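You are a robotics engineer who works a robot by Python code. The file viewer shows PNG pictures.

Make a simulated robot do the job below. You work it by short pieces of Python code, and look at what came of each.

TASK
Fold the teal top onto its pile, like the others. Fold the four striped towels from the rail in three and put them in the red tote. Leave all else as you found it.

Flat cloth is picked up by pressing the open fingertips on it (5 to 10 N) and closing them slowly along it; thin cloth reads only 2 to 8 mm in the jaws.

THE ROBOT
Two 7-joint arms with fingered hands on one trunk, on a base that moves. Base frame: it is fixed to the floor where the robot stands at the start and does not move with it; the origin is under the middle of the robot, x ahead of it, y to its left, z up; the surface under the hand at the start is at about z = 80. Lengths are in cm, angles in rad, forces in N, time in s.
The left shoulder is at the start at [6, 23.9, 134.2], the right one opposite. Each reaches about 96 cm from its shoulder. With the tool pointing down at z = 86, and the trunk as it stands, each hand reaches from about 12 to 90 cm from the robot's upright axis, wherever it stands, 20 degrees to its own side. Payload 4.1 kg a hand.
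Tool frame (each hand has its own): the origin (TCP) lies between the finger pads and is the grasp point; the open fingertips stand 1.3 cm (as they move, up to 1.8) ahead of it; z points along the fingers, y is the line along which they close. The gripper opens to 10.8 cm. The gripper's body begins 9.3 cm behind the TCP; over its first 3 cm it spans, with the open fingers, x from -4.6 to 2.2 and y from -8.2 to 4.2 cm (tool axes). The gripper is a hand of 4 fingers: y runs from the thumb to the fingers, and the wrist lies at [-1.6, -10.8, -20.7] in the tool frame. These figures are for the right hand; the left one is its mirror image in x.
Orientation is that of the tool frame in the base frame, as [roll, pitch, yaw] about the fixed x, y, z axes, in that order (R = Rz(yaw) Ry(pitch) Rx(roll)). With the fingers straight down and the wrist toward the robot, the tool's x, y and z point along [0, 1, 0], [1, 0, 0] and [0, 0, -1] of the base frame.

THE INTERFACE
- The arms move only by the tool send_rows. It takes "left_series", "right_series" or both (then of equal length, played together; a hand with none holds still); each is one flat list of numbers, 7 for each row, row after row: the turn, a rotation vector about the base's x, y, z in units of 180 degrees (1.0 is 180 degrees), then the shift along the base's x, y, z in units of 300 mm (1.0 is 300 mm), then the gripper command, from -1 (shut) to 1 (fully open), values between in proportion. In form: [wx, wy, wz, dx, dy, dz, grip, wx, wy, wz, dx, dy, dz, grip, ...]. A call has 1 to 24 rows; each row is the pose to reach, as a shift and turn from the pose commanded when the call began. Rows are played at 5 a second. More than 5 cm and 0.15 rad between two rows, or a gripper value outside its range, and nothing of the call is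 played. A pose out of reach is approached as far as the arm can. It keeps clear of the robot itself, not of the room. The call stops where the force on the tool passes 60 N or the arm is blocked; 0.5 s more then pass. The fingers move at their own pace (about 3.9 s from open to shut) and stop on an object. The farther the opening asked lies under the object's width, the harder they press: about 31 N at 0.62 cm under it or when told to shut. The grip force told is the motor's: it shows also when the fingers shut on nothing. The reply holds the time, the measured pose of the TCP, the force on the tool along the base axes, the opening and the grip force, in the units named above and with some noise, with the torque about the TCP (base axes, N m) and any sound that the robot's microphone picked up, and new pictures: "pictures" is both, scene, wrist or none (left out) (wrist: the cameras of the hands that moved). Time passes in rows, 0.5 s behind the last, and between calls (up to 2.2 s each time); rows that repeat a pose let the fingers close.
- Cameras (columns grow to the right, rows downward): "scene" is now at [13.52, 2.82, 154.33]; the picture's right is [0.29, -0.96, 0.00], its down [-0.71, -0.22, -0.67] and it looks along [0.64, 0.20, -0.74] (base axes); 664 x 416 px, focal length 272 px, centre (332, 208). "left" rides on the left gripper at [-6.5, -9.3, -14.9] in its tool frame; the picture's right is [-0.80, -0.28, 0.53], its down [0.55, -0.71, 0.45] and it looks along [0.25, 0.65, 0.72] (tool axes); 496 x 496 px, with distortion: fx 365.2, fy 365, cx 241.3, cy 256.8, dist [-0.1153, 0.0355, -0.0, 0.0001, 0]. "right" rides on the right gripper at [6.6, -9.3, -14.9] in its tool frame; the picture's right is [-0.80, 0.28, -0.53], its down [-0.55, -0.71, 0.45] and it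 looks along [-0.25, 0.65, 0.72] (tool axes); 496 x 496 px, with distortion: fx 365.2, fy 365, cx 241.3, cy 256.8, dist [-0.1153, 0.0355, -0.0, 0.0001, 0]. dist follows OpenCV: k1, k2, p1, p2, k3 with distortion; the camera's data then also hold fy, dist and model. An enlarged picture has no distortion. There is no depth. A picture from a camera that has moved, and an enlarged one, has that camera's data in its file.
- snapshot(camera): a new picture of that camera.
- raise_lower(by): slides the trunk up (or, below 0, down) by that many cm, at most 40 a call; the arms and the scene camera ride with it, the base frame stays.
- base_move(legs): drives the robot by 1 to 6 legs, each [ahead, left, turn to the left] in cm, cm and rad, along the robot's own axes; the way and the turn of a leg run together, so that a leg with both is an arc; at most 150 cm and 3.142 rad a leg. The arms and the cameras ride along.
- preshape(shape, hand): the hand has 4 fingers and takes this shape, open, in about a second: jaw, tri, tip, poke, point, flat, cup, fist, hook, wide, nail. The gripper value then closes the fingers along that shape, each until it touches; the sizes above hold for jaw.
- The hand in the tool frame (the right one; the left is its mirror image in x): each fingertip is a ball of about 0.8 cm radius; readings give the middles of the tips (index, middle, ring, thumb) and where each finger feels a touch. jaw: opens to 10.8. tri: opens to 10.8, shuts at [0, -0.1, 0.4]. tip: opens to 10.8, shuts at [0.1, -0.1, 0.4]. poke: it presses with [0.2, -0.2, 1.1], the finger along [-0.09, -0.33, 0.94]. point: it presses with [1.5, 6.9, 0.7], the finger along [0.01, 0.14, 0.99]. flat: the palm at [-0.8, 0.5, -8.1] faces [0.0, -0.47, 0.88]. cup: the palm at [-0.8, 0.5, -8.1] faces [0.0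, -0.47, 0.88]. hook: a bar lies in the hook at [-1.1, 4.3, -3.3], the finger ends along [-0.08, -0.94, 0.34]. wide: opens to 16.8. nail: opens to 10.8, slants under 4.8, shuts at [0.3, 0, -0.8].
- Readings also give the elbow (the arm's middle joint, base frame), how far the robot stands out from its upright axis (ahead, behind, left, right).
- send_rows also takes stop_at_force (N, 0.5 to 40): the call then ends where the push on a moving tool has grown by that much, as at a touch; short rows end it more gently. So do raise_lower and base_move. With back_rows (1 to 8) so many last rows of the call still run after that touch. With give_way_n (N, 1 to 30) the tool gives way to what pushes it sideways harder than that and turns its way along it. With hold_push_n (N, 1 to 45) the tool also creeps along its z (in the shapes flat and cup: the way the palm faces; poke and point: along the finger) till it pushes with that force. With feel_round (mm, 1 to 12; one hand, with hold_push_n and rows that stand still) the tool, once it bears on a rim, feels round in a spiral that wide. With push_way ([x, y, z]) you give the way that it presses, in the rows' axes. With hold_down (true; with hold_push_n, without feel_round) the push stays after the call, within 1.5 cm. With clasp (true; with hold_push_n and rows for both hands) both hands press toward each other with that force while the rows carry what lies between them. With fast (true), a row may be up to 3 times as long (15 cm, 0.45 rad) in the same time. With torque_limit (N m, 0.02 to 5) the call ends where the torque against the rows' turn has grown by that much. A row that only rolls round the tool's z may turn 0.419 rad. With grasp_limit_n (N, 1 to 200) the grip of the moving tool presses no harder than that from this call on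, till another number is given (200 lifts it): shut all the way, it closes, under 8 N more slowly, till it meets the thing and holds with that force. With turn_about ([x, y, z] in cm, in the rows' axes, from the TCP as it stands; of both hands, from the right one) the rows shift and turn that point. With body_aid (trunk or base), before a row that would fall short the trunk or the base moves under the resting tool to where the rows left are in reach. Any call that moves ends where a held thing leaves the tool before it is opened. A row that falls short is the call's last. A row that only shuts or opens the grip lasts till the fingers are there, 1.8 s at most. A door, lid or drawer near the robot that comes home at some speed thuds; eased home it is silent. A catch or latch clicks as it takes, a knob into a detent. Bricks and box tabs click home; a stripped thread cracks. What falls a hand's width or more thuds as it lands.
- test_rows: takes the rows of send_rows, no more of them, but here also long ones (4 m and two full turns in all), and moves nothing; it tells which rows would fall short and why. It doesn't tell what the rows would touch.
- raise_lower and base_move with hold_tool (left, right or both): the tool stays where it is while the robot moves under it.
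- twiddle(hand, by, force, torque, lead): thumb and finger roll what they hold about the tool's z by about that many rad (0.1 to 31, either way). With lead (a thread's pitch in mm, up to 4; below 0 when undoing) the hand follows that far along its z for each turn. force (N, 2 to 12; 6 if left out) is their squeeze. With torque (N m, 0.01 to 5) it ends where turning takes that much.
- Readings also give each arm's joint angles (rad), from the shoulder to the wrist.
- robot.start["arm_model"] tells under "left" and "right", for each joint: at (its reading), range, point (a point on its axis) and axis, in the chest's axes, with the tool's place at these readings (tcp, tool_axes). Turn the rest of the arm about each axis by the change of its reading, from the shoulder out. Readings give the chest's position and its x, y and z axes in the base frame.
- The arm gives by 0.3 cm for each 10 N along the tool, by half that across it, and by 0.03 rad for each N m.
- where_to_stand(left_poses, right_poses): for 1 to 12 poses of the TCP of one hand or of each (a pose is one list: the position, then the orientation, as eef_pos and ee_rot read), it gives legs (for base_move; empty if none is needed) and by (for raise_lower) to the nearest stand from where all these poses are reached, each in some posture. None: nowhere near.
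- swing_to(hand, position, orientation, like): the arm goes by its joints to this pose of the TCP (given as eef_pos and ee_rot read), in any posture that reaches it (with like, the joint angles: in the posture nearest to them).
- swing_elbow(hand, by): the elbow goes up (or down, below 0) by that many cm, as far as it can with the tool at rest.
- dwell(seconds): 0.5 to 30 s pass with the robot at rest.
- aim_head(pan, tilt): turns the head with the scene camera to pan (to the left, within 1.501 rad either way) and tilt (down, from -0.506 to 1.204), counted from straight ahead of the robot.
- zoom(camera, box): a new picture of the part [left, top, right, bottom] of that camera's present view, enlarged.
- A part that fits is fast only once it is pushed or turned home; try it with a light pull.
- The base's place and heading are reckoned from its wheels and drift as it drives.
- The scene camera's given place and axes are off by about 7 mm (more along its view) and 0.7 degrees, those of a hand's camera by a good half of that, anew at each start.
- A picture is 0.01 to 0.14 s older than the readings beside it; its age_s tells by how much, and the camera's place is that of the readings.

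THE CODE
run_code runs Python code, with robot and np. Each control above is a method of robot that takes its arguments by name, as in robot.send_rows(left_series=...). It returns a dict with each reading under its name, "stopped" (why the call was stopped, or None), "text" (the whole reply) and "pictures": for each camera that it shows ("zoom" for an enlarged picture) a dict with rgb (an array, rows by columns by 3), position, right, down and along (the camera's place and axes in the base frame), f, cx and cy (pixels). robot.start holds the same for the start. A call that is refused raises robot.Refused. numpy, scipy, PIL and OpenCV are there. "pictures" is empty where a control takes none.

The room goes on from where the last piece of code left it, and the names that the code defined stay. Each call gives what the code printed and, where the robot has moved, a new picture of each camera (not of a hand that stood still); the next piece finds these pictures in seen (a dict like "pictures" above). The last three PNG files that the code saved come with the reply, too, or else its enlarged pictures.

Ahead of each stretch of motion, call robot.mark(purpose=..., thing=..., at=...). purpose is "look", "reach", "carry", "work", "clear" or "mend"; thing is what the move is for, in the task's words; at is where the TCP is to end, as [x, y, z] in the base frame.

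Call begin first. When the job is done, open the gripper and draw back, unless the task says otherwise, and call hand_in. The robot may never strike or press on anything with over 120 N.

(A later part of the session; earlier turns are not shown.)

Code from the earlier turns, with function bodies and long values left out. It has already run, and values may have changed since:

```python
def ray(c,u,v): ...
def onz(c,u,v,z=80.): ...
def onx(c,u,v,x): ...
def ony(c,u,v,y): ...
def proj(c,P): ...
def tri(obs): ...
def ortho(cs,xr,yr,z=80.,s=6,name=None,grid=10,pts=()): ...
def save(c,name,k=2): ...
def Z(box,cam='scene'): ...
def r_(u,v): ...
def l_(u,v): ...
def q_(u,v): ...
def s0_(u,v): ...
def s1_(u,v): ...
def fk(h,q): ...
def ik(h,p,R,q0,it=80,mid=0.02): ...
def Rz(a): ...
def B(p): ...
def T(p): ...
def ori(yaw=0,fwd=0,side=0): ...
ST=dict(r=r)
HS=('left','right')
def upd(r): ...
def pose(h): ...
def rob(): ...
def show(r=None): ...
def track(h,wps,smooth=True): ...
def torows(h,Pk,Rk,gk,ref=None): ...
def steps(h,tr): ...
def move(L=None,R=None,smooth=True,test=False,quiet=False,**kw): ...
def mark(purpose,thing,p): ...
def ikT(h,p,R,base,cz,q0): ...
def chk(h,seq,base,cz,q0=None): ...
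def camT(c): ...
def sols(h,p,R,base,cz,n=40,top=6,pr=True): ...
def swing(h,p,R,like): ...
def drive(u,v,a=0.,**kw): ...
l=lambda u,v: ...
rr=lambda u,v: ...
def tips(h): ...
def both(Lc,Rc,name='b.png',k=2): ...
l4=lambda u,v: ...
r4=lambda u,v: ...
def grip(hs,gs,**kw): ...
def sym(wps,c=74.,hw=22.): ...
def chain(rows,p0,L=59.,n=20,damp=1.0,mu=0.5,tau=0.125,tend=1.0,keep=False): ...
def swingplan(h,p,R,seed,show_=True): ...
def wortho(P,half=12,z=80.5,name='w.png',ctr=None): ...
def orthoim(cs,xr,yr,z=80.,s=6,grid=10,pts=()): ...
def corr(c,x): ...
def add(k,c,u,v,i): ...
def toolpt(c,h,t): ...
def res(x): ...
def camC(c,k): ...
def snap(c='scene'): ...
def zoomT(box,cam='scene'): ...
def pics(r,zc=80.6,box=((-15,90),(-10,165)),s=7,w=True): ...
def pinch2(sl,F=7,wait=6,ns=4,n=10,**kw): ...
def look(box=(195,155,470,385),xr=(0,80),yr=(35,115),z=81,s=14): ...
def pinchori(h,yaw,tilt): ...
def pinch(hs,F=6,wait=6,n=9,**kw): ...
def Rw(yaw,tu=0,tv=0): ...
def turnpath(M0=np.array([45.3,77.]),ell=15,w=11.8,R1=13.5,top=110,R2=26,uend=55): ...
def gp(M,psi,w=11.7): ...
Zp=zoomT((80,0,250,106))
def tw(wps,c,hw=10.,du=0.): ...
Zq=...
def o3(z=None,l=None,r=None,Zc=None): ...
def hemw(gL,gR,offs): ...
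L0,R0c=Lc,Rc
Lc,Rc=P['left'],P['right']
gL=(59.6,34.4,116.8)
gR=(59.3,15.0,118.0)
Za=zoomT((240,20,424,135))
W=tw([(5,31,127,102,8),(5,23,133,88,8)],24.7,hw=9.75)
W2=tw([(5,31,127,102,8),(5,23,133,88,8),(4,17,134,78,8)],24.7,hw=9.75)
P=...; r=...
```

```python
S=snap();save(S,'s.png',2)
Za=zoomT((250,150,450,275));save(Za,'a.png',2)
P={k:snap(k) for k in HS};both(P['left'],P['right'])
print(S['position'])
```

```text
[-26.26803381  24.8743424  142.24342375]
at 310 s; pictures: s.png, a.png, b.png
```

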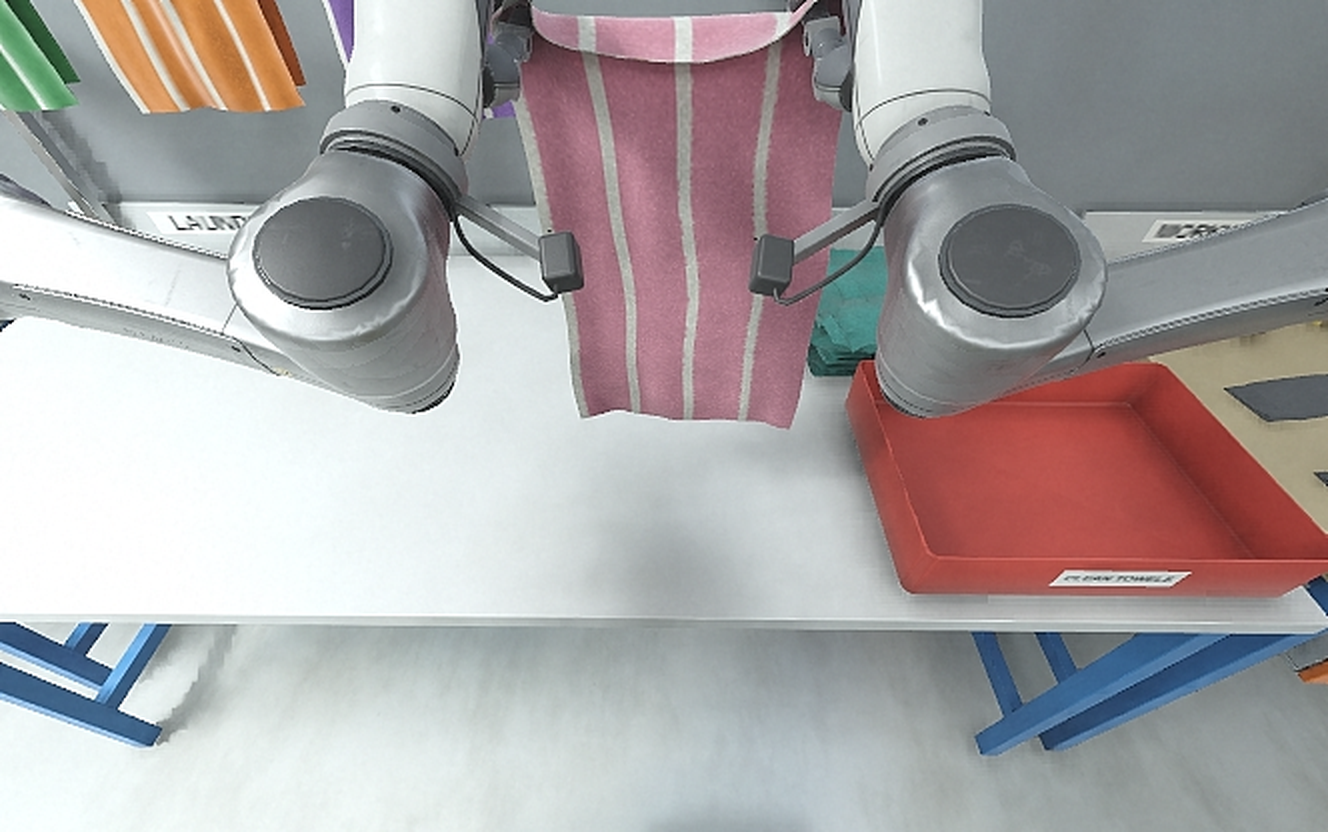

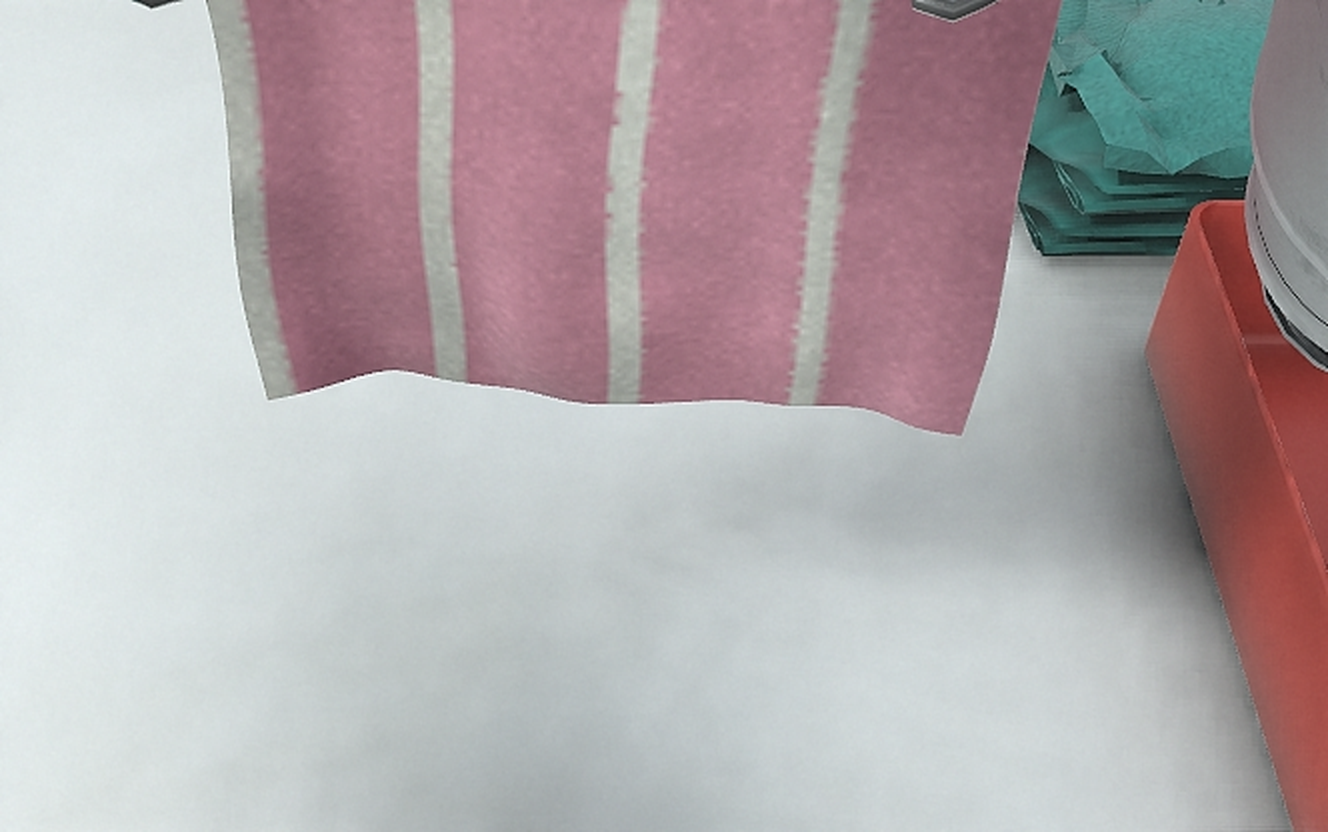

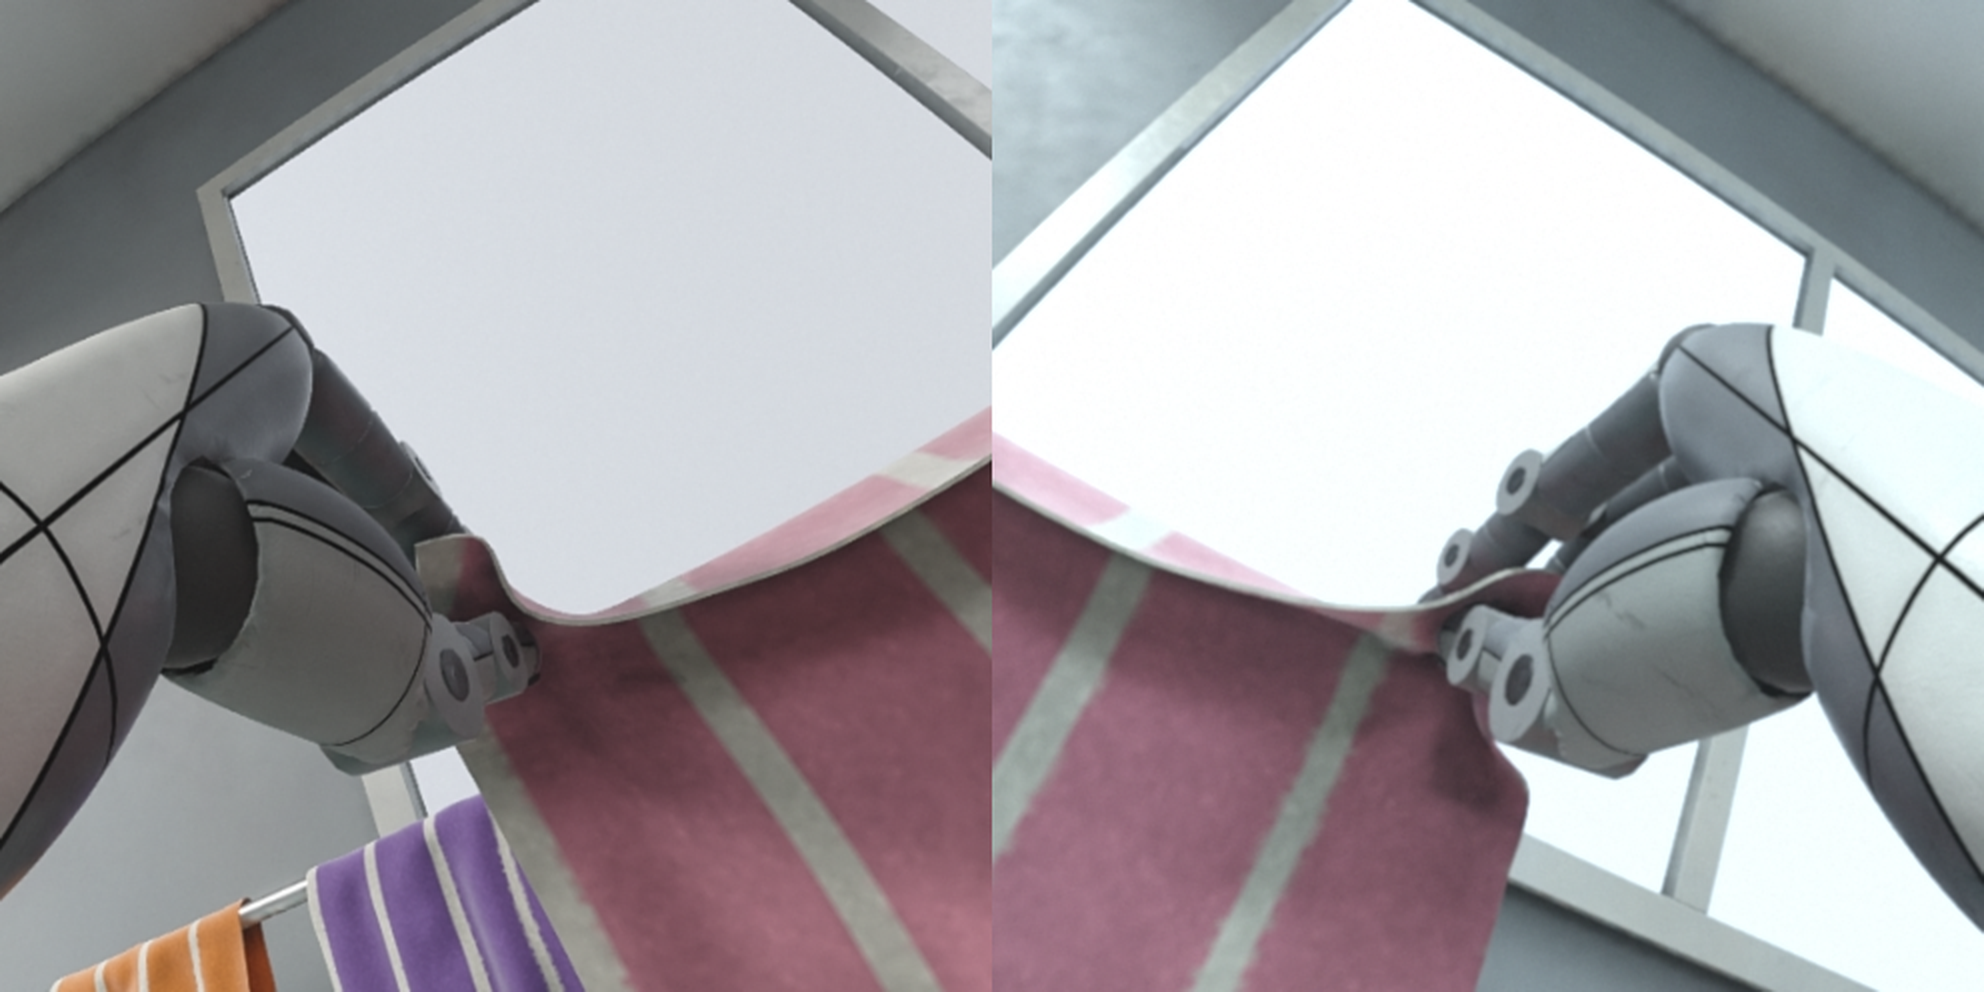

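```python
for u0 in (17.5,18.5,19.5):
    print(u0,[onx(Za,x/2,y/2,u0).round(1) for x,y in [(268,400),(624,404),(962,436)]])
print([onx(S,x/2,y/2,18.5).round(1) for x,y in [(520,130),(838,130)]])
print('hem mid',tri([(S,685/2,62/2),(P['left'],930/2,488/2),(P['right'],1135/2-496,545/2)]))
print('hem s1',tri([(S,588/2,50/2),(P['left'],680/2,607/2)]))
```

```text
17.5 [array([17.5, 34.6, 95.2]), array([17.5, 21.9, 95.2]), array([17.5,  9.6, 93.7])]
18.5 [array([18.5, 34.8, 94.1]), array([18.5, 21.9, 94.1]), array([18.5,  9.3, 92.6])]
19.5 [array([19.5, 35. , 93.1]), array([19.5, 21.8, 93.1]), array([19.5,  8.9, 91.5])]
[array([ 18.5,  36.1, 126.9]), array([ 18.5,  11.7, 127.1])]
hem mid (array([ 15.97,  23.58, 132.44]), [0.31, 0.24, 0.34])
hem s1 (array([ 15.67,  29.94, 132.78]), [0.12, 0.12])
at 310 s; pictures: none, as the robot has not moved
```

```python
seq=[(4,17,122,76,8),(5,31,108,55,8),(5,46,93,32,8),(3,47.5,89,22,8),(4,39,84.5,5,8),(4,47.5,84,8,8),(2,47.5,81.5,8,8)]
W=tw(seq,24.7,hw=9.75);r=move(**W,test=True)
chk('left',[(w[1],w[2]) for w in W['L']],rob(),ST['r']['chest position'][2])
```

```text
N 32 every row is in reach
left fingertips at the last pose, as now bent (base frame): [[72.1, 38.1, 81.3], [71.3, 39.3, 81.2], [71.2, 41.0, 81.2], [70.8, 38.0, 81.4]]
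right fingertips at the last pose, as now bent (base frame): [[73.7, 20.0, 81.2], [73.1, 17.7, 81.2], [73.0, 16.1, 81.2], [73.0, 19.1, 81.8]]
  left [ 17.  34. 122.] err 0.0 0.00 margin 0.16 q [0.78, 0.78, -1.03, 2.35, -0.83, -1.36, 1.45] elb [ -6.  70. 104.] wr [ -5.  39. 116.]
  left [ 31.  34. 108.] err 0.0 0.00 margin 0.58 q [0.66, 0.6, -0.83, 1.93, -0.54, -1.03, 1.39] elb [-8. 66. 98.] wr [  8.  39. 111.]
  left [46. 34. 93.] err 0.0 0.00 margin 0.81 q [0.85, 0.41, -0.83, 1.24, -0.11, -0.73, 1.25] elb [ -2.  57. 101.] wr [ 26.  39. 104.]
  left [48. 34. 89.] err 0.0 0.00 margin 0.77 q [0.93, 0.37, -0.86, 1.07, 0.15, -0.73, 1.1] elb [ -0.  55. 103.] wr [ 30.  39. 104.]
  left [39. 34. 84.] err 0.0 0.00 margin 0.85 q [0.87, 0.45, -0.89, 1.32, 0.42, -1.03, 1.03] elb [ -1.  58. 102.] wr [ 26.  39. 104.]
  left [48. 34. 84.] err 0.0 0.00 margin 0.70 q [1.05, 0.3, -0.92, 0.82, 0.53, -0.76, 0.89] elb [  2.  51. 106.] wr [ 34.  39. 103.]
  left [48. 34. 82.] err 0.0 0.00 margin 0.66 q [1.04, 0.26, -0.94, 0.74, 0.53, -0.69, 0.88] elb [  2.  50. 105.] wr [ 34.  39. 100.]
at 310 s; pictures: scene
```

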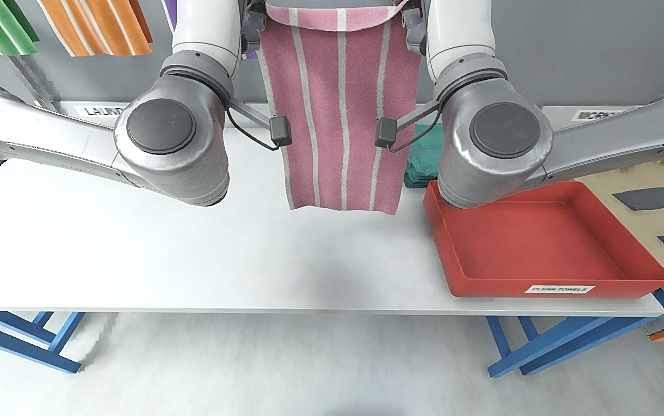

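```python
mark('work','pink striped towel',(38,24.7,84))
seq=[(4,17,122.5,76,8),(2,21,117.5,70,8),(4,32,107,55,8),(6,47.5,92.5,28,8)]
r=move(**tw(seq,24.7,hw=9.75),pictures='both');P=pics(r,zc=80.5,box=((5,65),(-5,55)),s=16)
```

```text
rows 16 err {'left': 0.13, 'right': 0.15}
t 314.6 stopped: None | robot [-4.0675e+01  2.4822e+01 -1.0000e-03] chest z 121.69
  left [47.6 34.4 92.4] z [ 0.47 -0.14 -0.87] y [0.88 0.   0.47] F [0.6, 1.4, -0.2] w 0.42 gf 31.0 elb [  4.  60. 117.] q [1.32, 0.63, -1.74, 1.2, 0.05, -0.63, 2.07]
  right [47.6 14.9 92.4] z [ 0.46  0.14 -0.88] y [0.88 0.   0.47] F [1.6, -0.4, 0.3] w 0.0 gf 31.1 elb [  4. -11. 118.] q [1.34, 0.63, -1.78, 1.2, 0.06, -0.62, 2.09]
  > left joints allow a turn about the tool's z of: [1.396, -1.571]
  > right joints allow a turn about the tool's z of: [1.571, -1.396]
at 315 s; pictures: scene, right, left, b.png, o.png
```

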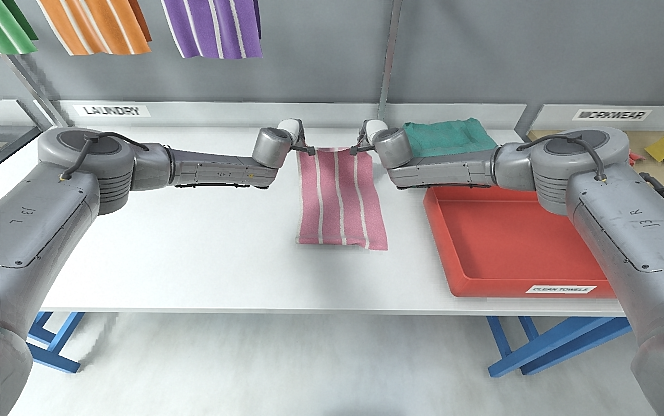

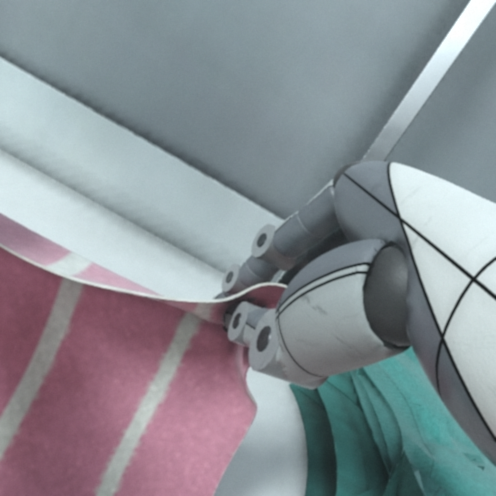

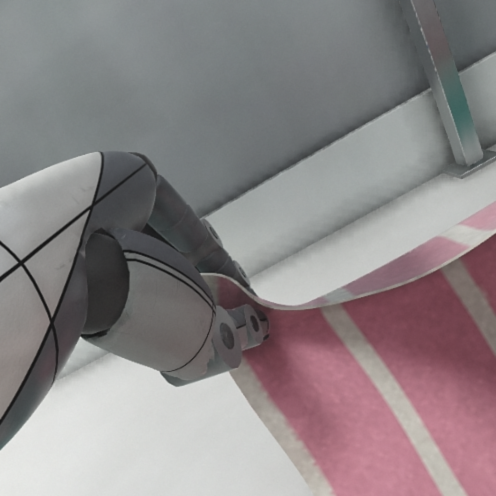

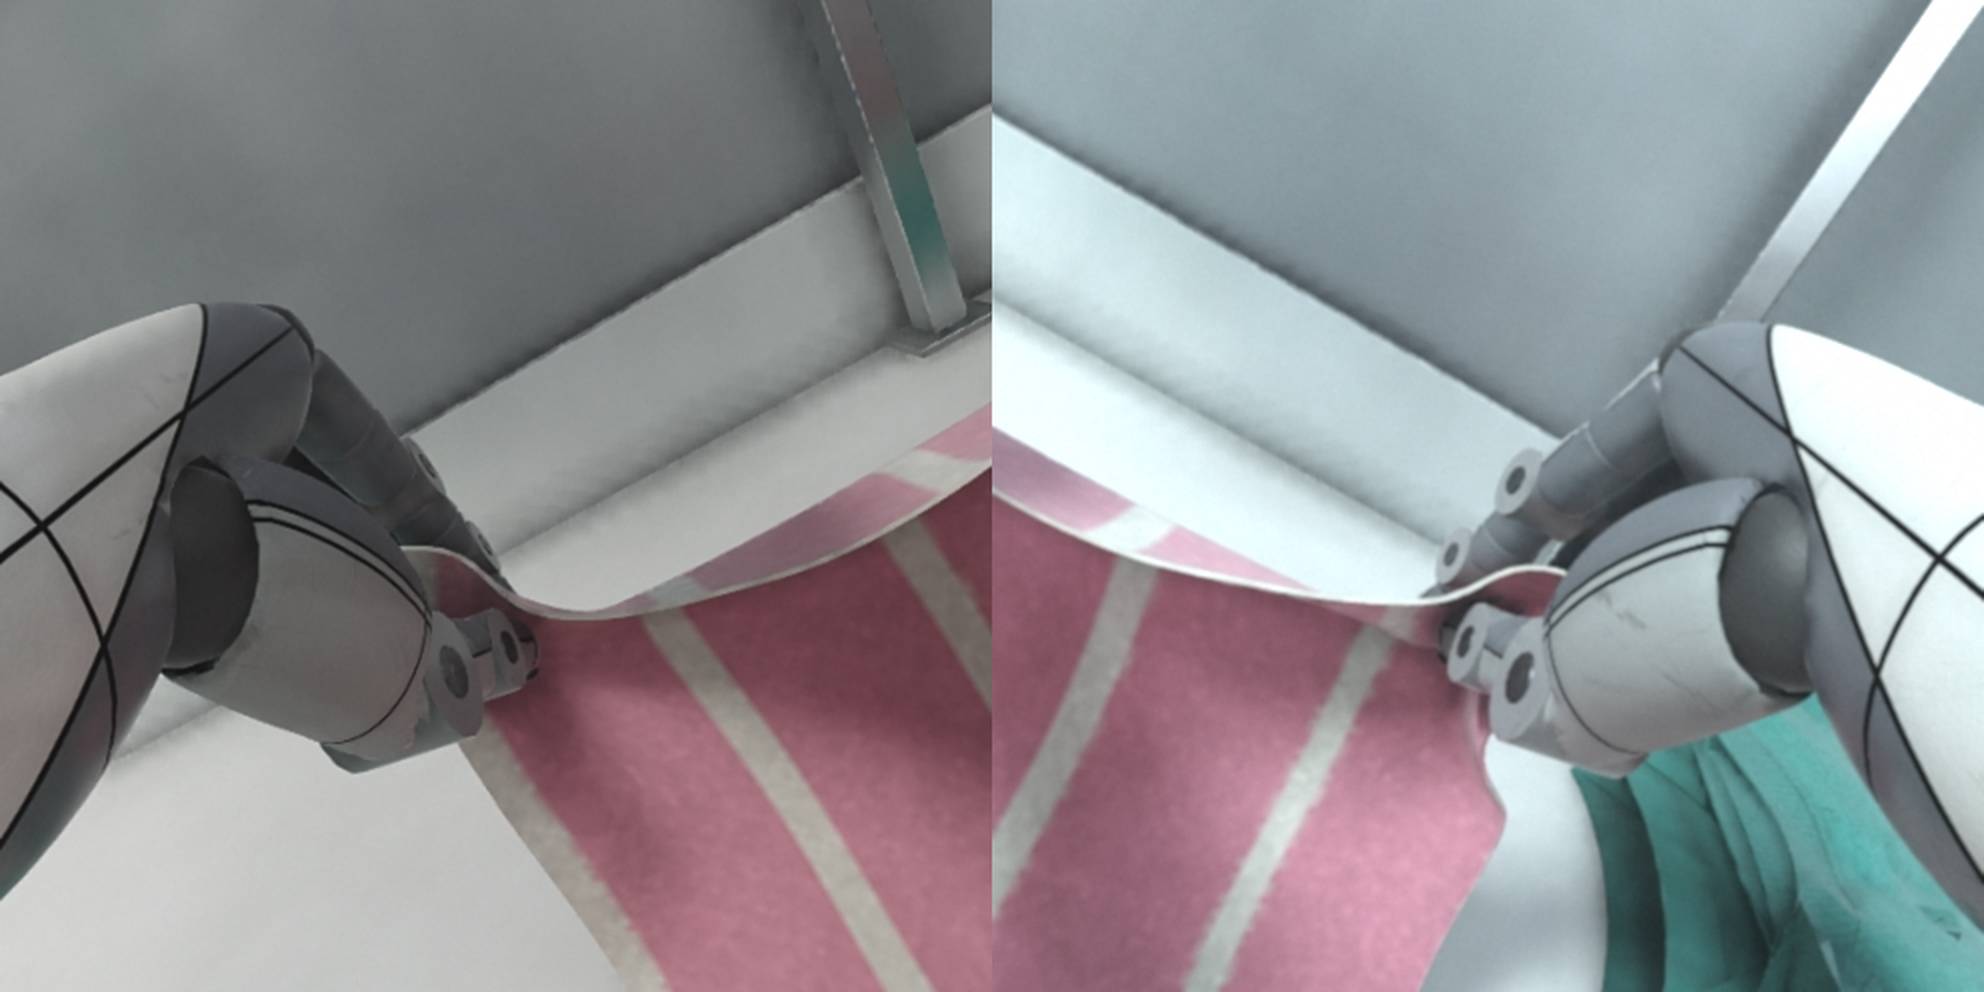

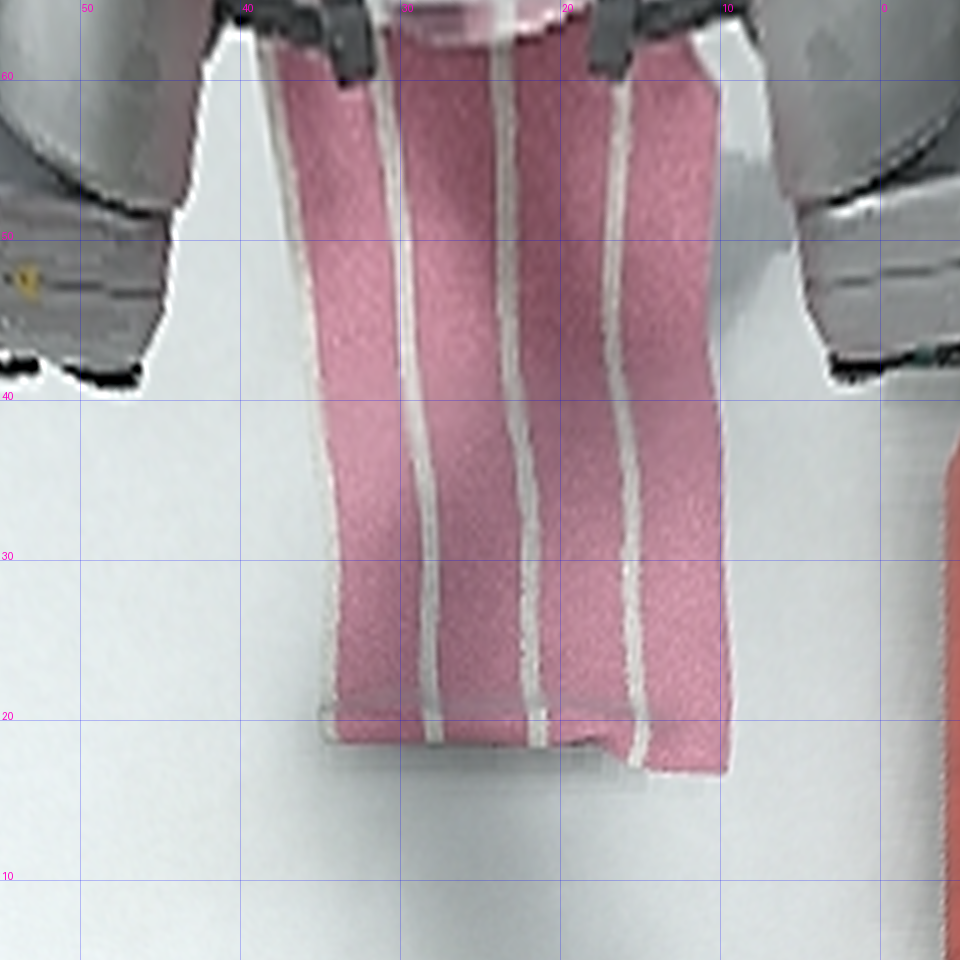

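```python
Za=zoomT((285,190,400,262));save(Za,'a.png',2)
```

```text
at 315 s; pictures: a.png
```

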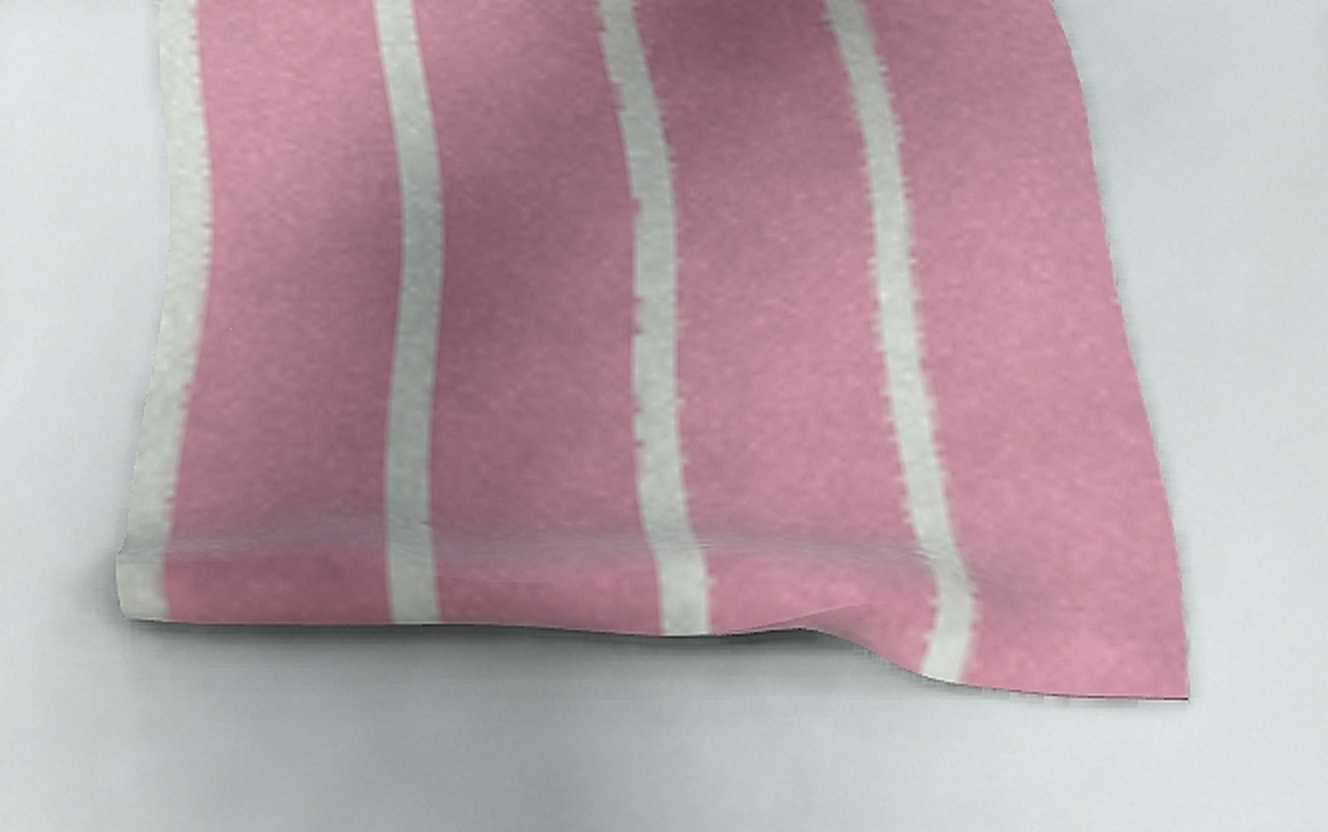

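```python
def tw2(wps,hw=9.75,s=8,y=0):
    """wps: (rows,u,vc,z,fwd,opening[,skew: left minus right in u])"""
    L=[];R=[]
    for n,u,c,z,fwd,g,*k in wps:
        k=list(k)+[0,hw,s][len(k):];sk,w,s_=k
        L.append((n,(u+sk/2,c+w,z),ori(-y,fwd,-s_),g));R.append((n,(u-sk/2,c-w,z),ori(y,fwd,s_),g))
    return dict(L=L,R=R)
r=move(**tw2([(2,48.3,24.3,89,28,None),(3,44.5,23.6,86,32,None),(3,39.6,23.0,84.2,38,None)]),pictures='both');P=pics(r,zc=81,box=None)
Za=look((280,150,410,262),xr=(10,60),yr=(0,45),z=81,s=20)
```

```text
rows 8 err {'left': 0.1, 'right': 0.13}
t 317.4 stopped: None | robot [-4.0675e+01  2.4822e+01 -1.0000e-03] chest z 121.82
  left [39.6 32.8 84.3] z [ 0.6  -0.13 -0.79] y [0.79 0.   0.61] F [-0.3, 1.8, -1.9] w 0.42 gf 31.2 elb [  1.  62. 108.] q [1.08, 0.61, -1.67, 1.32, -0.42, -0.89, 2.26]
  right [39.6 13.3 84.3] z [ 0.61  0.14 -0.78] y [ 0.79 -0.    0.61] F [2.5, 0.2, -1.0] w 0.0 gf 30.7 elb [ -0. -15. 109.] q [1.06, 0.68, -1.67, 1.33, -0.46, -0.85, 2.31]
  > left joints allow a turn about the tool's z of: [0.698, -2.618]
  > right joints allow a turn about the tool's z of: [2.618, -0.873]
at 318 s; pictures: scene, right, left, b.png, a.png, o.png
```

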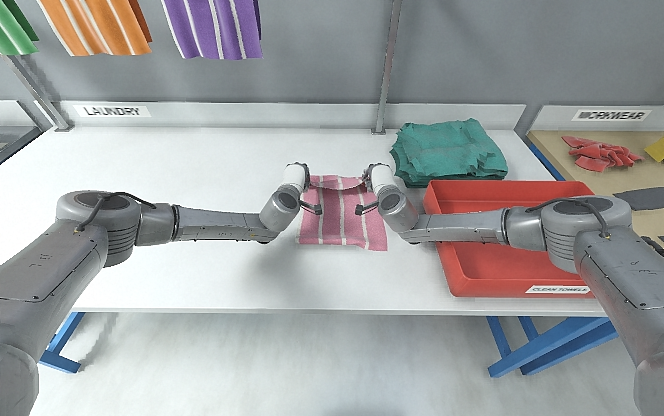

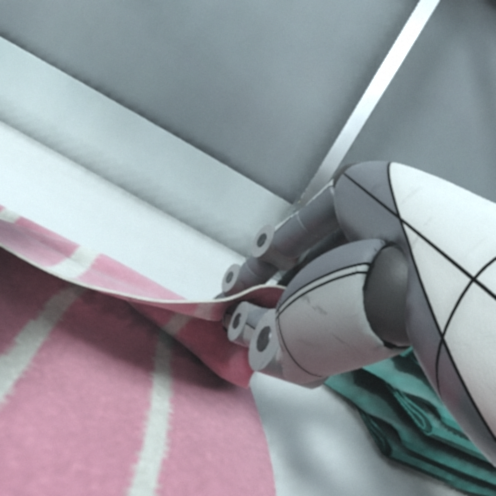

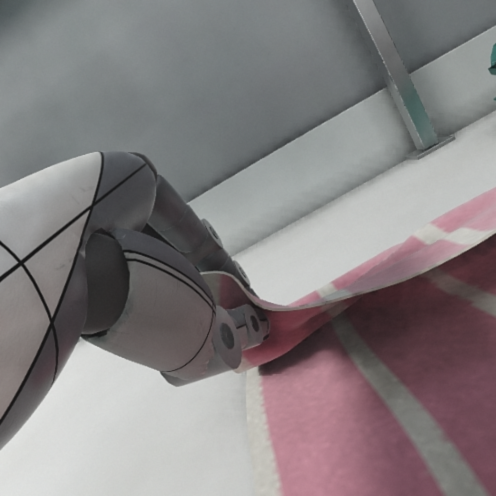

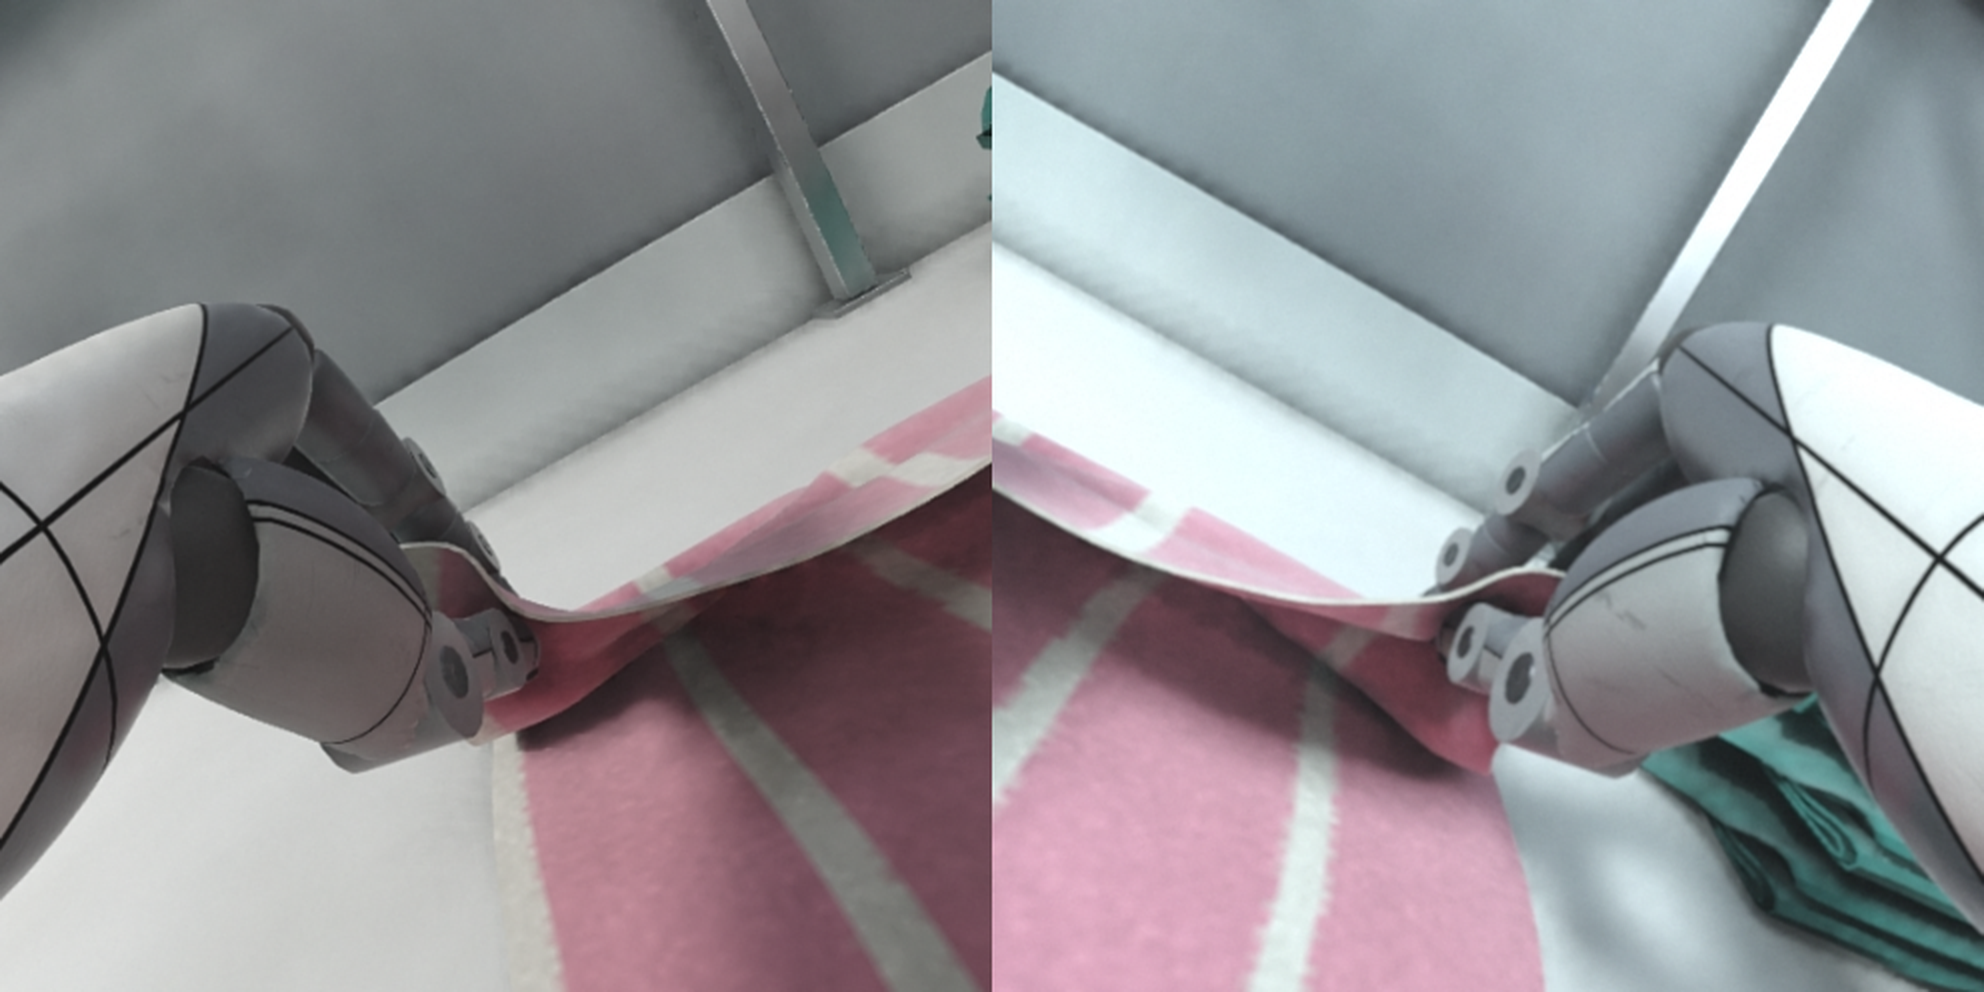

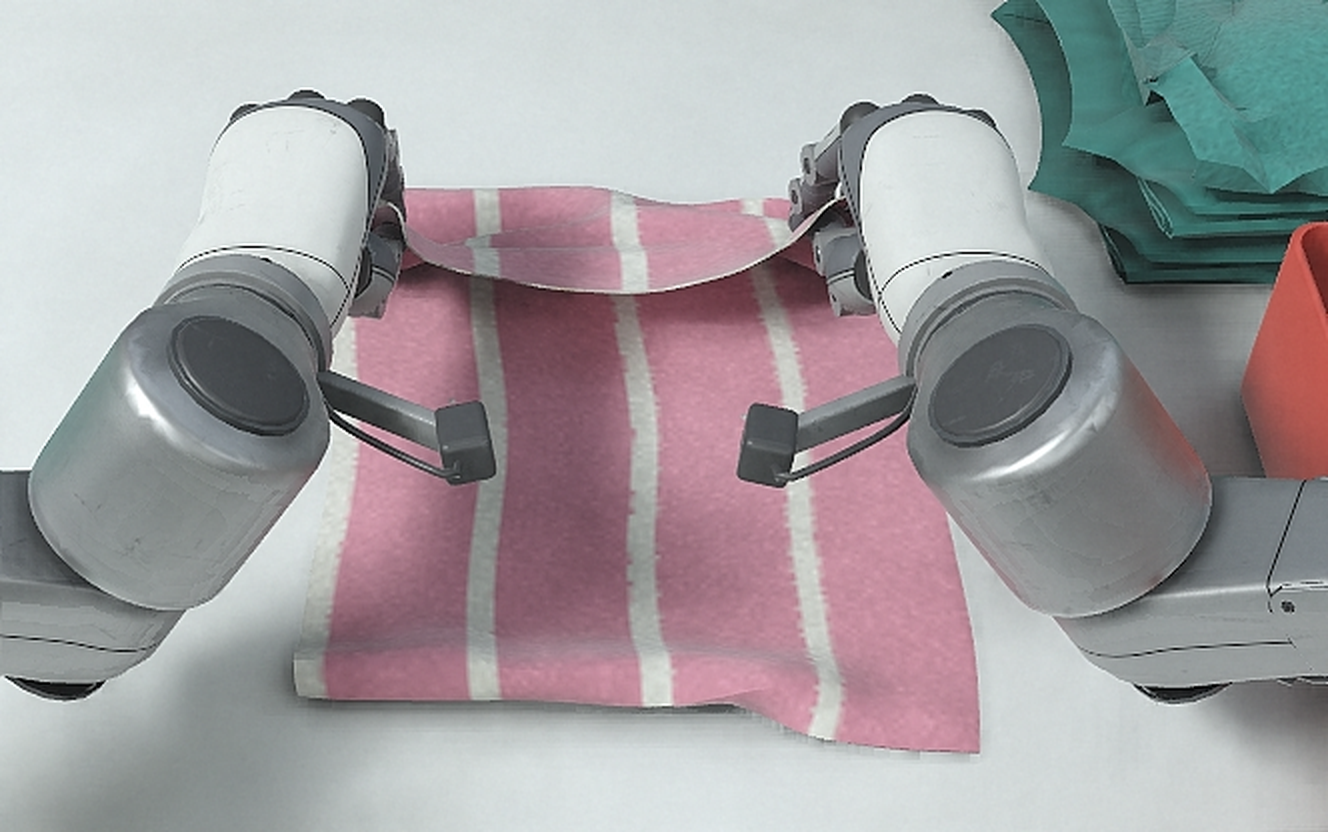

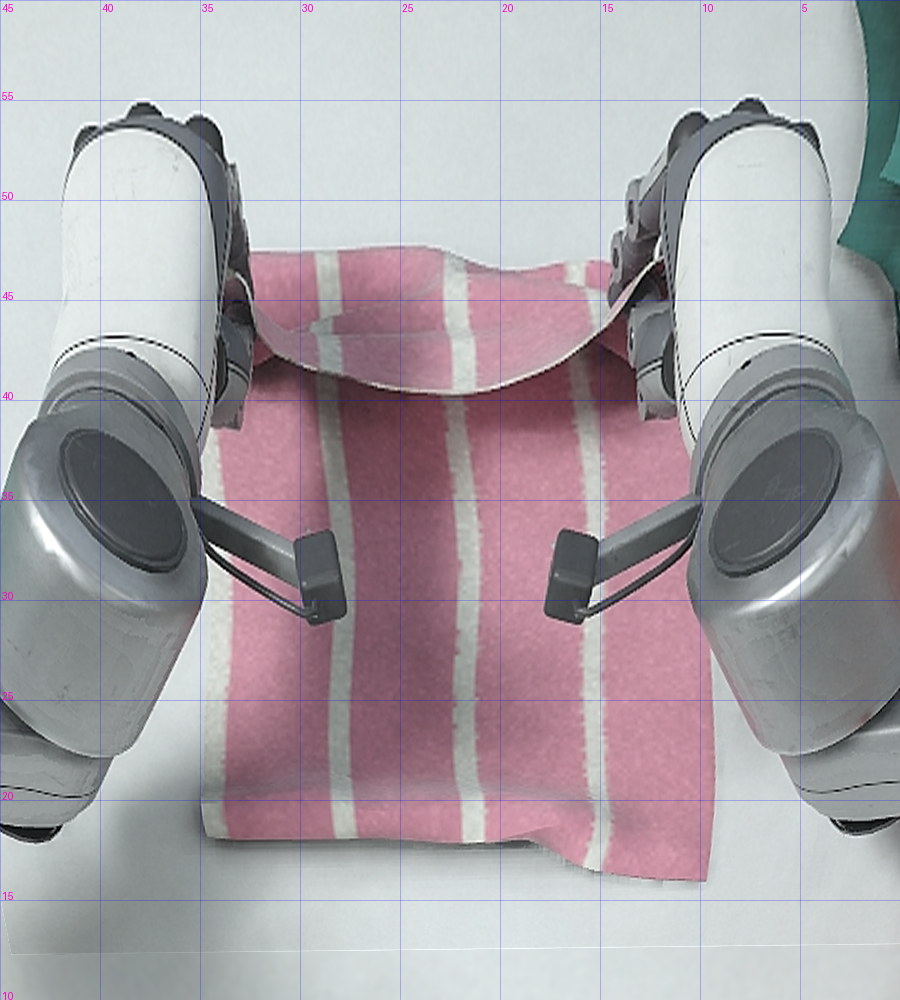

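```python
Lc,Rc=P['left'],P['right']
print('hem s2',o3((636,291),(945,487),(1128,546),Za))
print('hem s1',o3((486,276),(680,606),None,Za))
print('fold s2',o3((622,196),(858,452),(1165,498),Za))
print('fold s1',o3((485,189),(652,572),(1010,422),Za))
print('ridge s2',o3((631,248),(925,458),(1145,513),Za))
print('tail R',onz(Za,980/2,753/2,80.3), 'fold R inner',onz(Rc,1490/2-496,772/2,80.5),'L',onz(Lc,495/2,735/2,80.5))
```

```text
hem s2 (array([37.86, 21.81, 83.56]), [0.17, 0.09, 0.23])
hem s1 (array([38.16, 28.23, 83.84]), [0.04, 0.04])
fold s2 (array([42.76, 22.21, 83.61]), [0.71, 0.6, 0.47])
fold s1 (array([45.82, 28.57, 81.92]), [0.28, 0.25, 0.26])
ridge s2 (array([39.11, 21.88, 84.15]), [0.44, 0.45, 0.1])
tail R [16.38024141  9.4616472  80.3       ] fold R inner [42.31679315 10.32819924 80.5       ] L [42.9834783  35.11669514 80.5       ]
at 318 s; pictures: none, as the robot has not moved
```

```python
W=tw2([(3,35.3,23.0,83.6,42,None),(5,34.6,23.0,83.7,42,3.2),(3,30,22.9,86,42,3.8),(3,33,22.6,90.5,28,4.4),(4,41.5,22.3,87.5,10,4.4,0,10.0,6)])
r=move(**W,test=True)
if 'every row' in r['text']:
    r=move(**W,pictures='both');P=pics(r,zc=81,box=None)
    Za=look((280,150,410,262),xr=(10,60),yr=(0,45),z=81,s=20)
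```

```text
N 18 every row is in reach
left fingertips at the last pose, as now bent (base frame): [[66.4, 35.3, 87.4], [65.6, 36.6, 87.3], [65.3, 38.3, 87.3], [65.0, 35.2, 87.5]]
right fingertips at the last pose, as now bent (base frame): [[67.8, 16.9, 87.2], [67.2, 14.6, 87.2], [67.1, 13.0, 87.2], [67.1, 16.1, 87.8]]
rows 18 err {'left': 0.07, 'right': 0.06}
t 322.0 stopped: None | robot [-4.0675e+01  2.4822e+01 -1.0000e-03] chest z 121.7
  left [41.4 32.3 87.5] z [ 0.17 -0.11 -0.98] y [ 0.98 -0.    0.18] F [0.8, 0.9, -2.0] w 4.33 gf 0.1 elb [  4.  59. 118.] q [1.35, 0.62, -1.73, 1.36, 0.55, -0.74, 1.72]
  right [41.5 12.3 87.4] z [ 0.17  0.11 -0.98] y [ 0.98 -0.    0.18] F [0.6, -1.0, -0.4] w 4.37 gf 0.0 elb [  4. -13. 119.] q [1.37, 0.7, -1.8, 1.39, 0.53, -0.66, 1.76]
  > left joints allow a turn about the tool's z of: [1.396, -1.222]
  > right joints allow a turn about the tool's z of: [1.571, -1.396]
  > the right forearm leant on something, up to 14 N
at 322 s; pictures: scene, right, left, b.png, a.png, o.png
```

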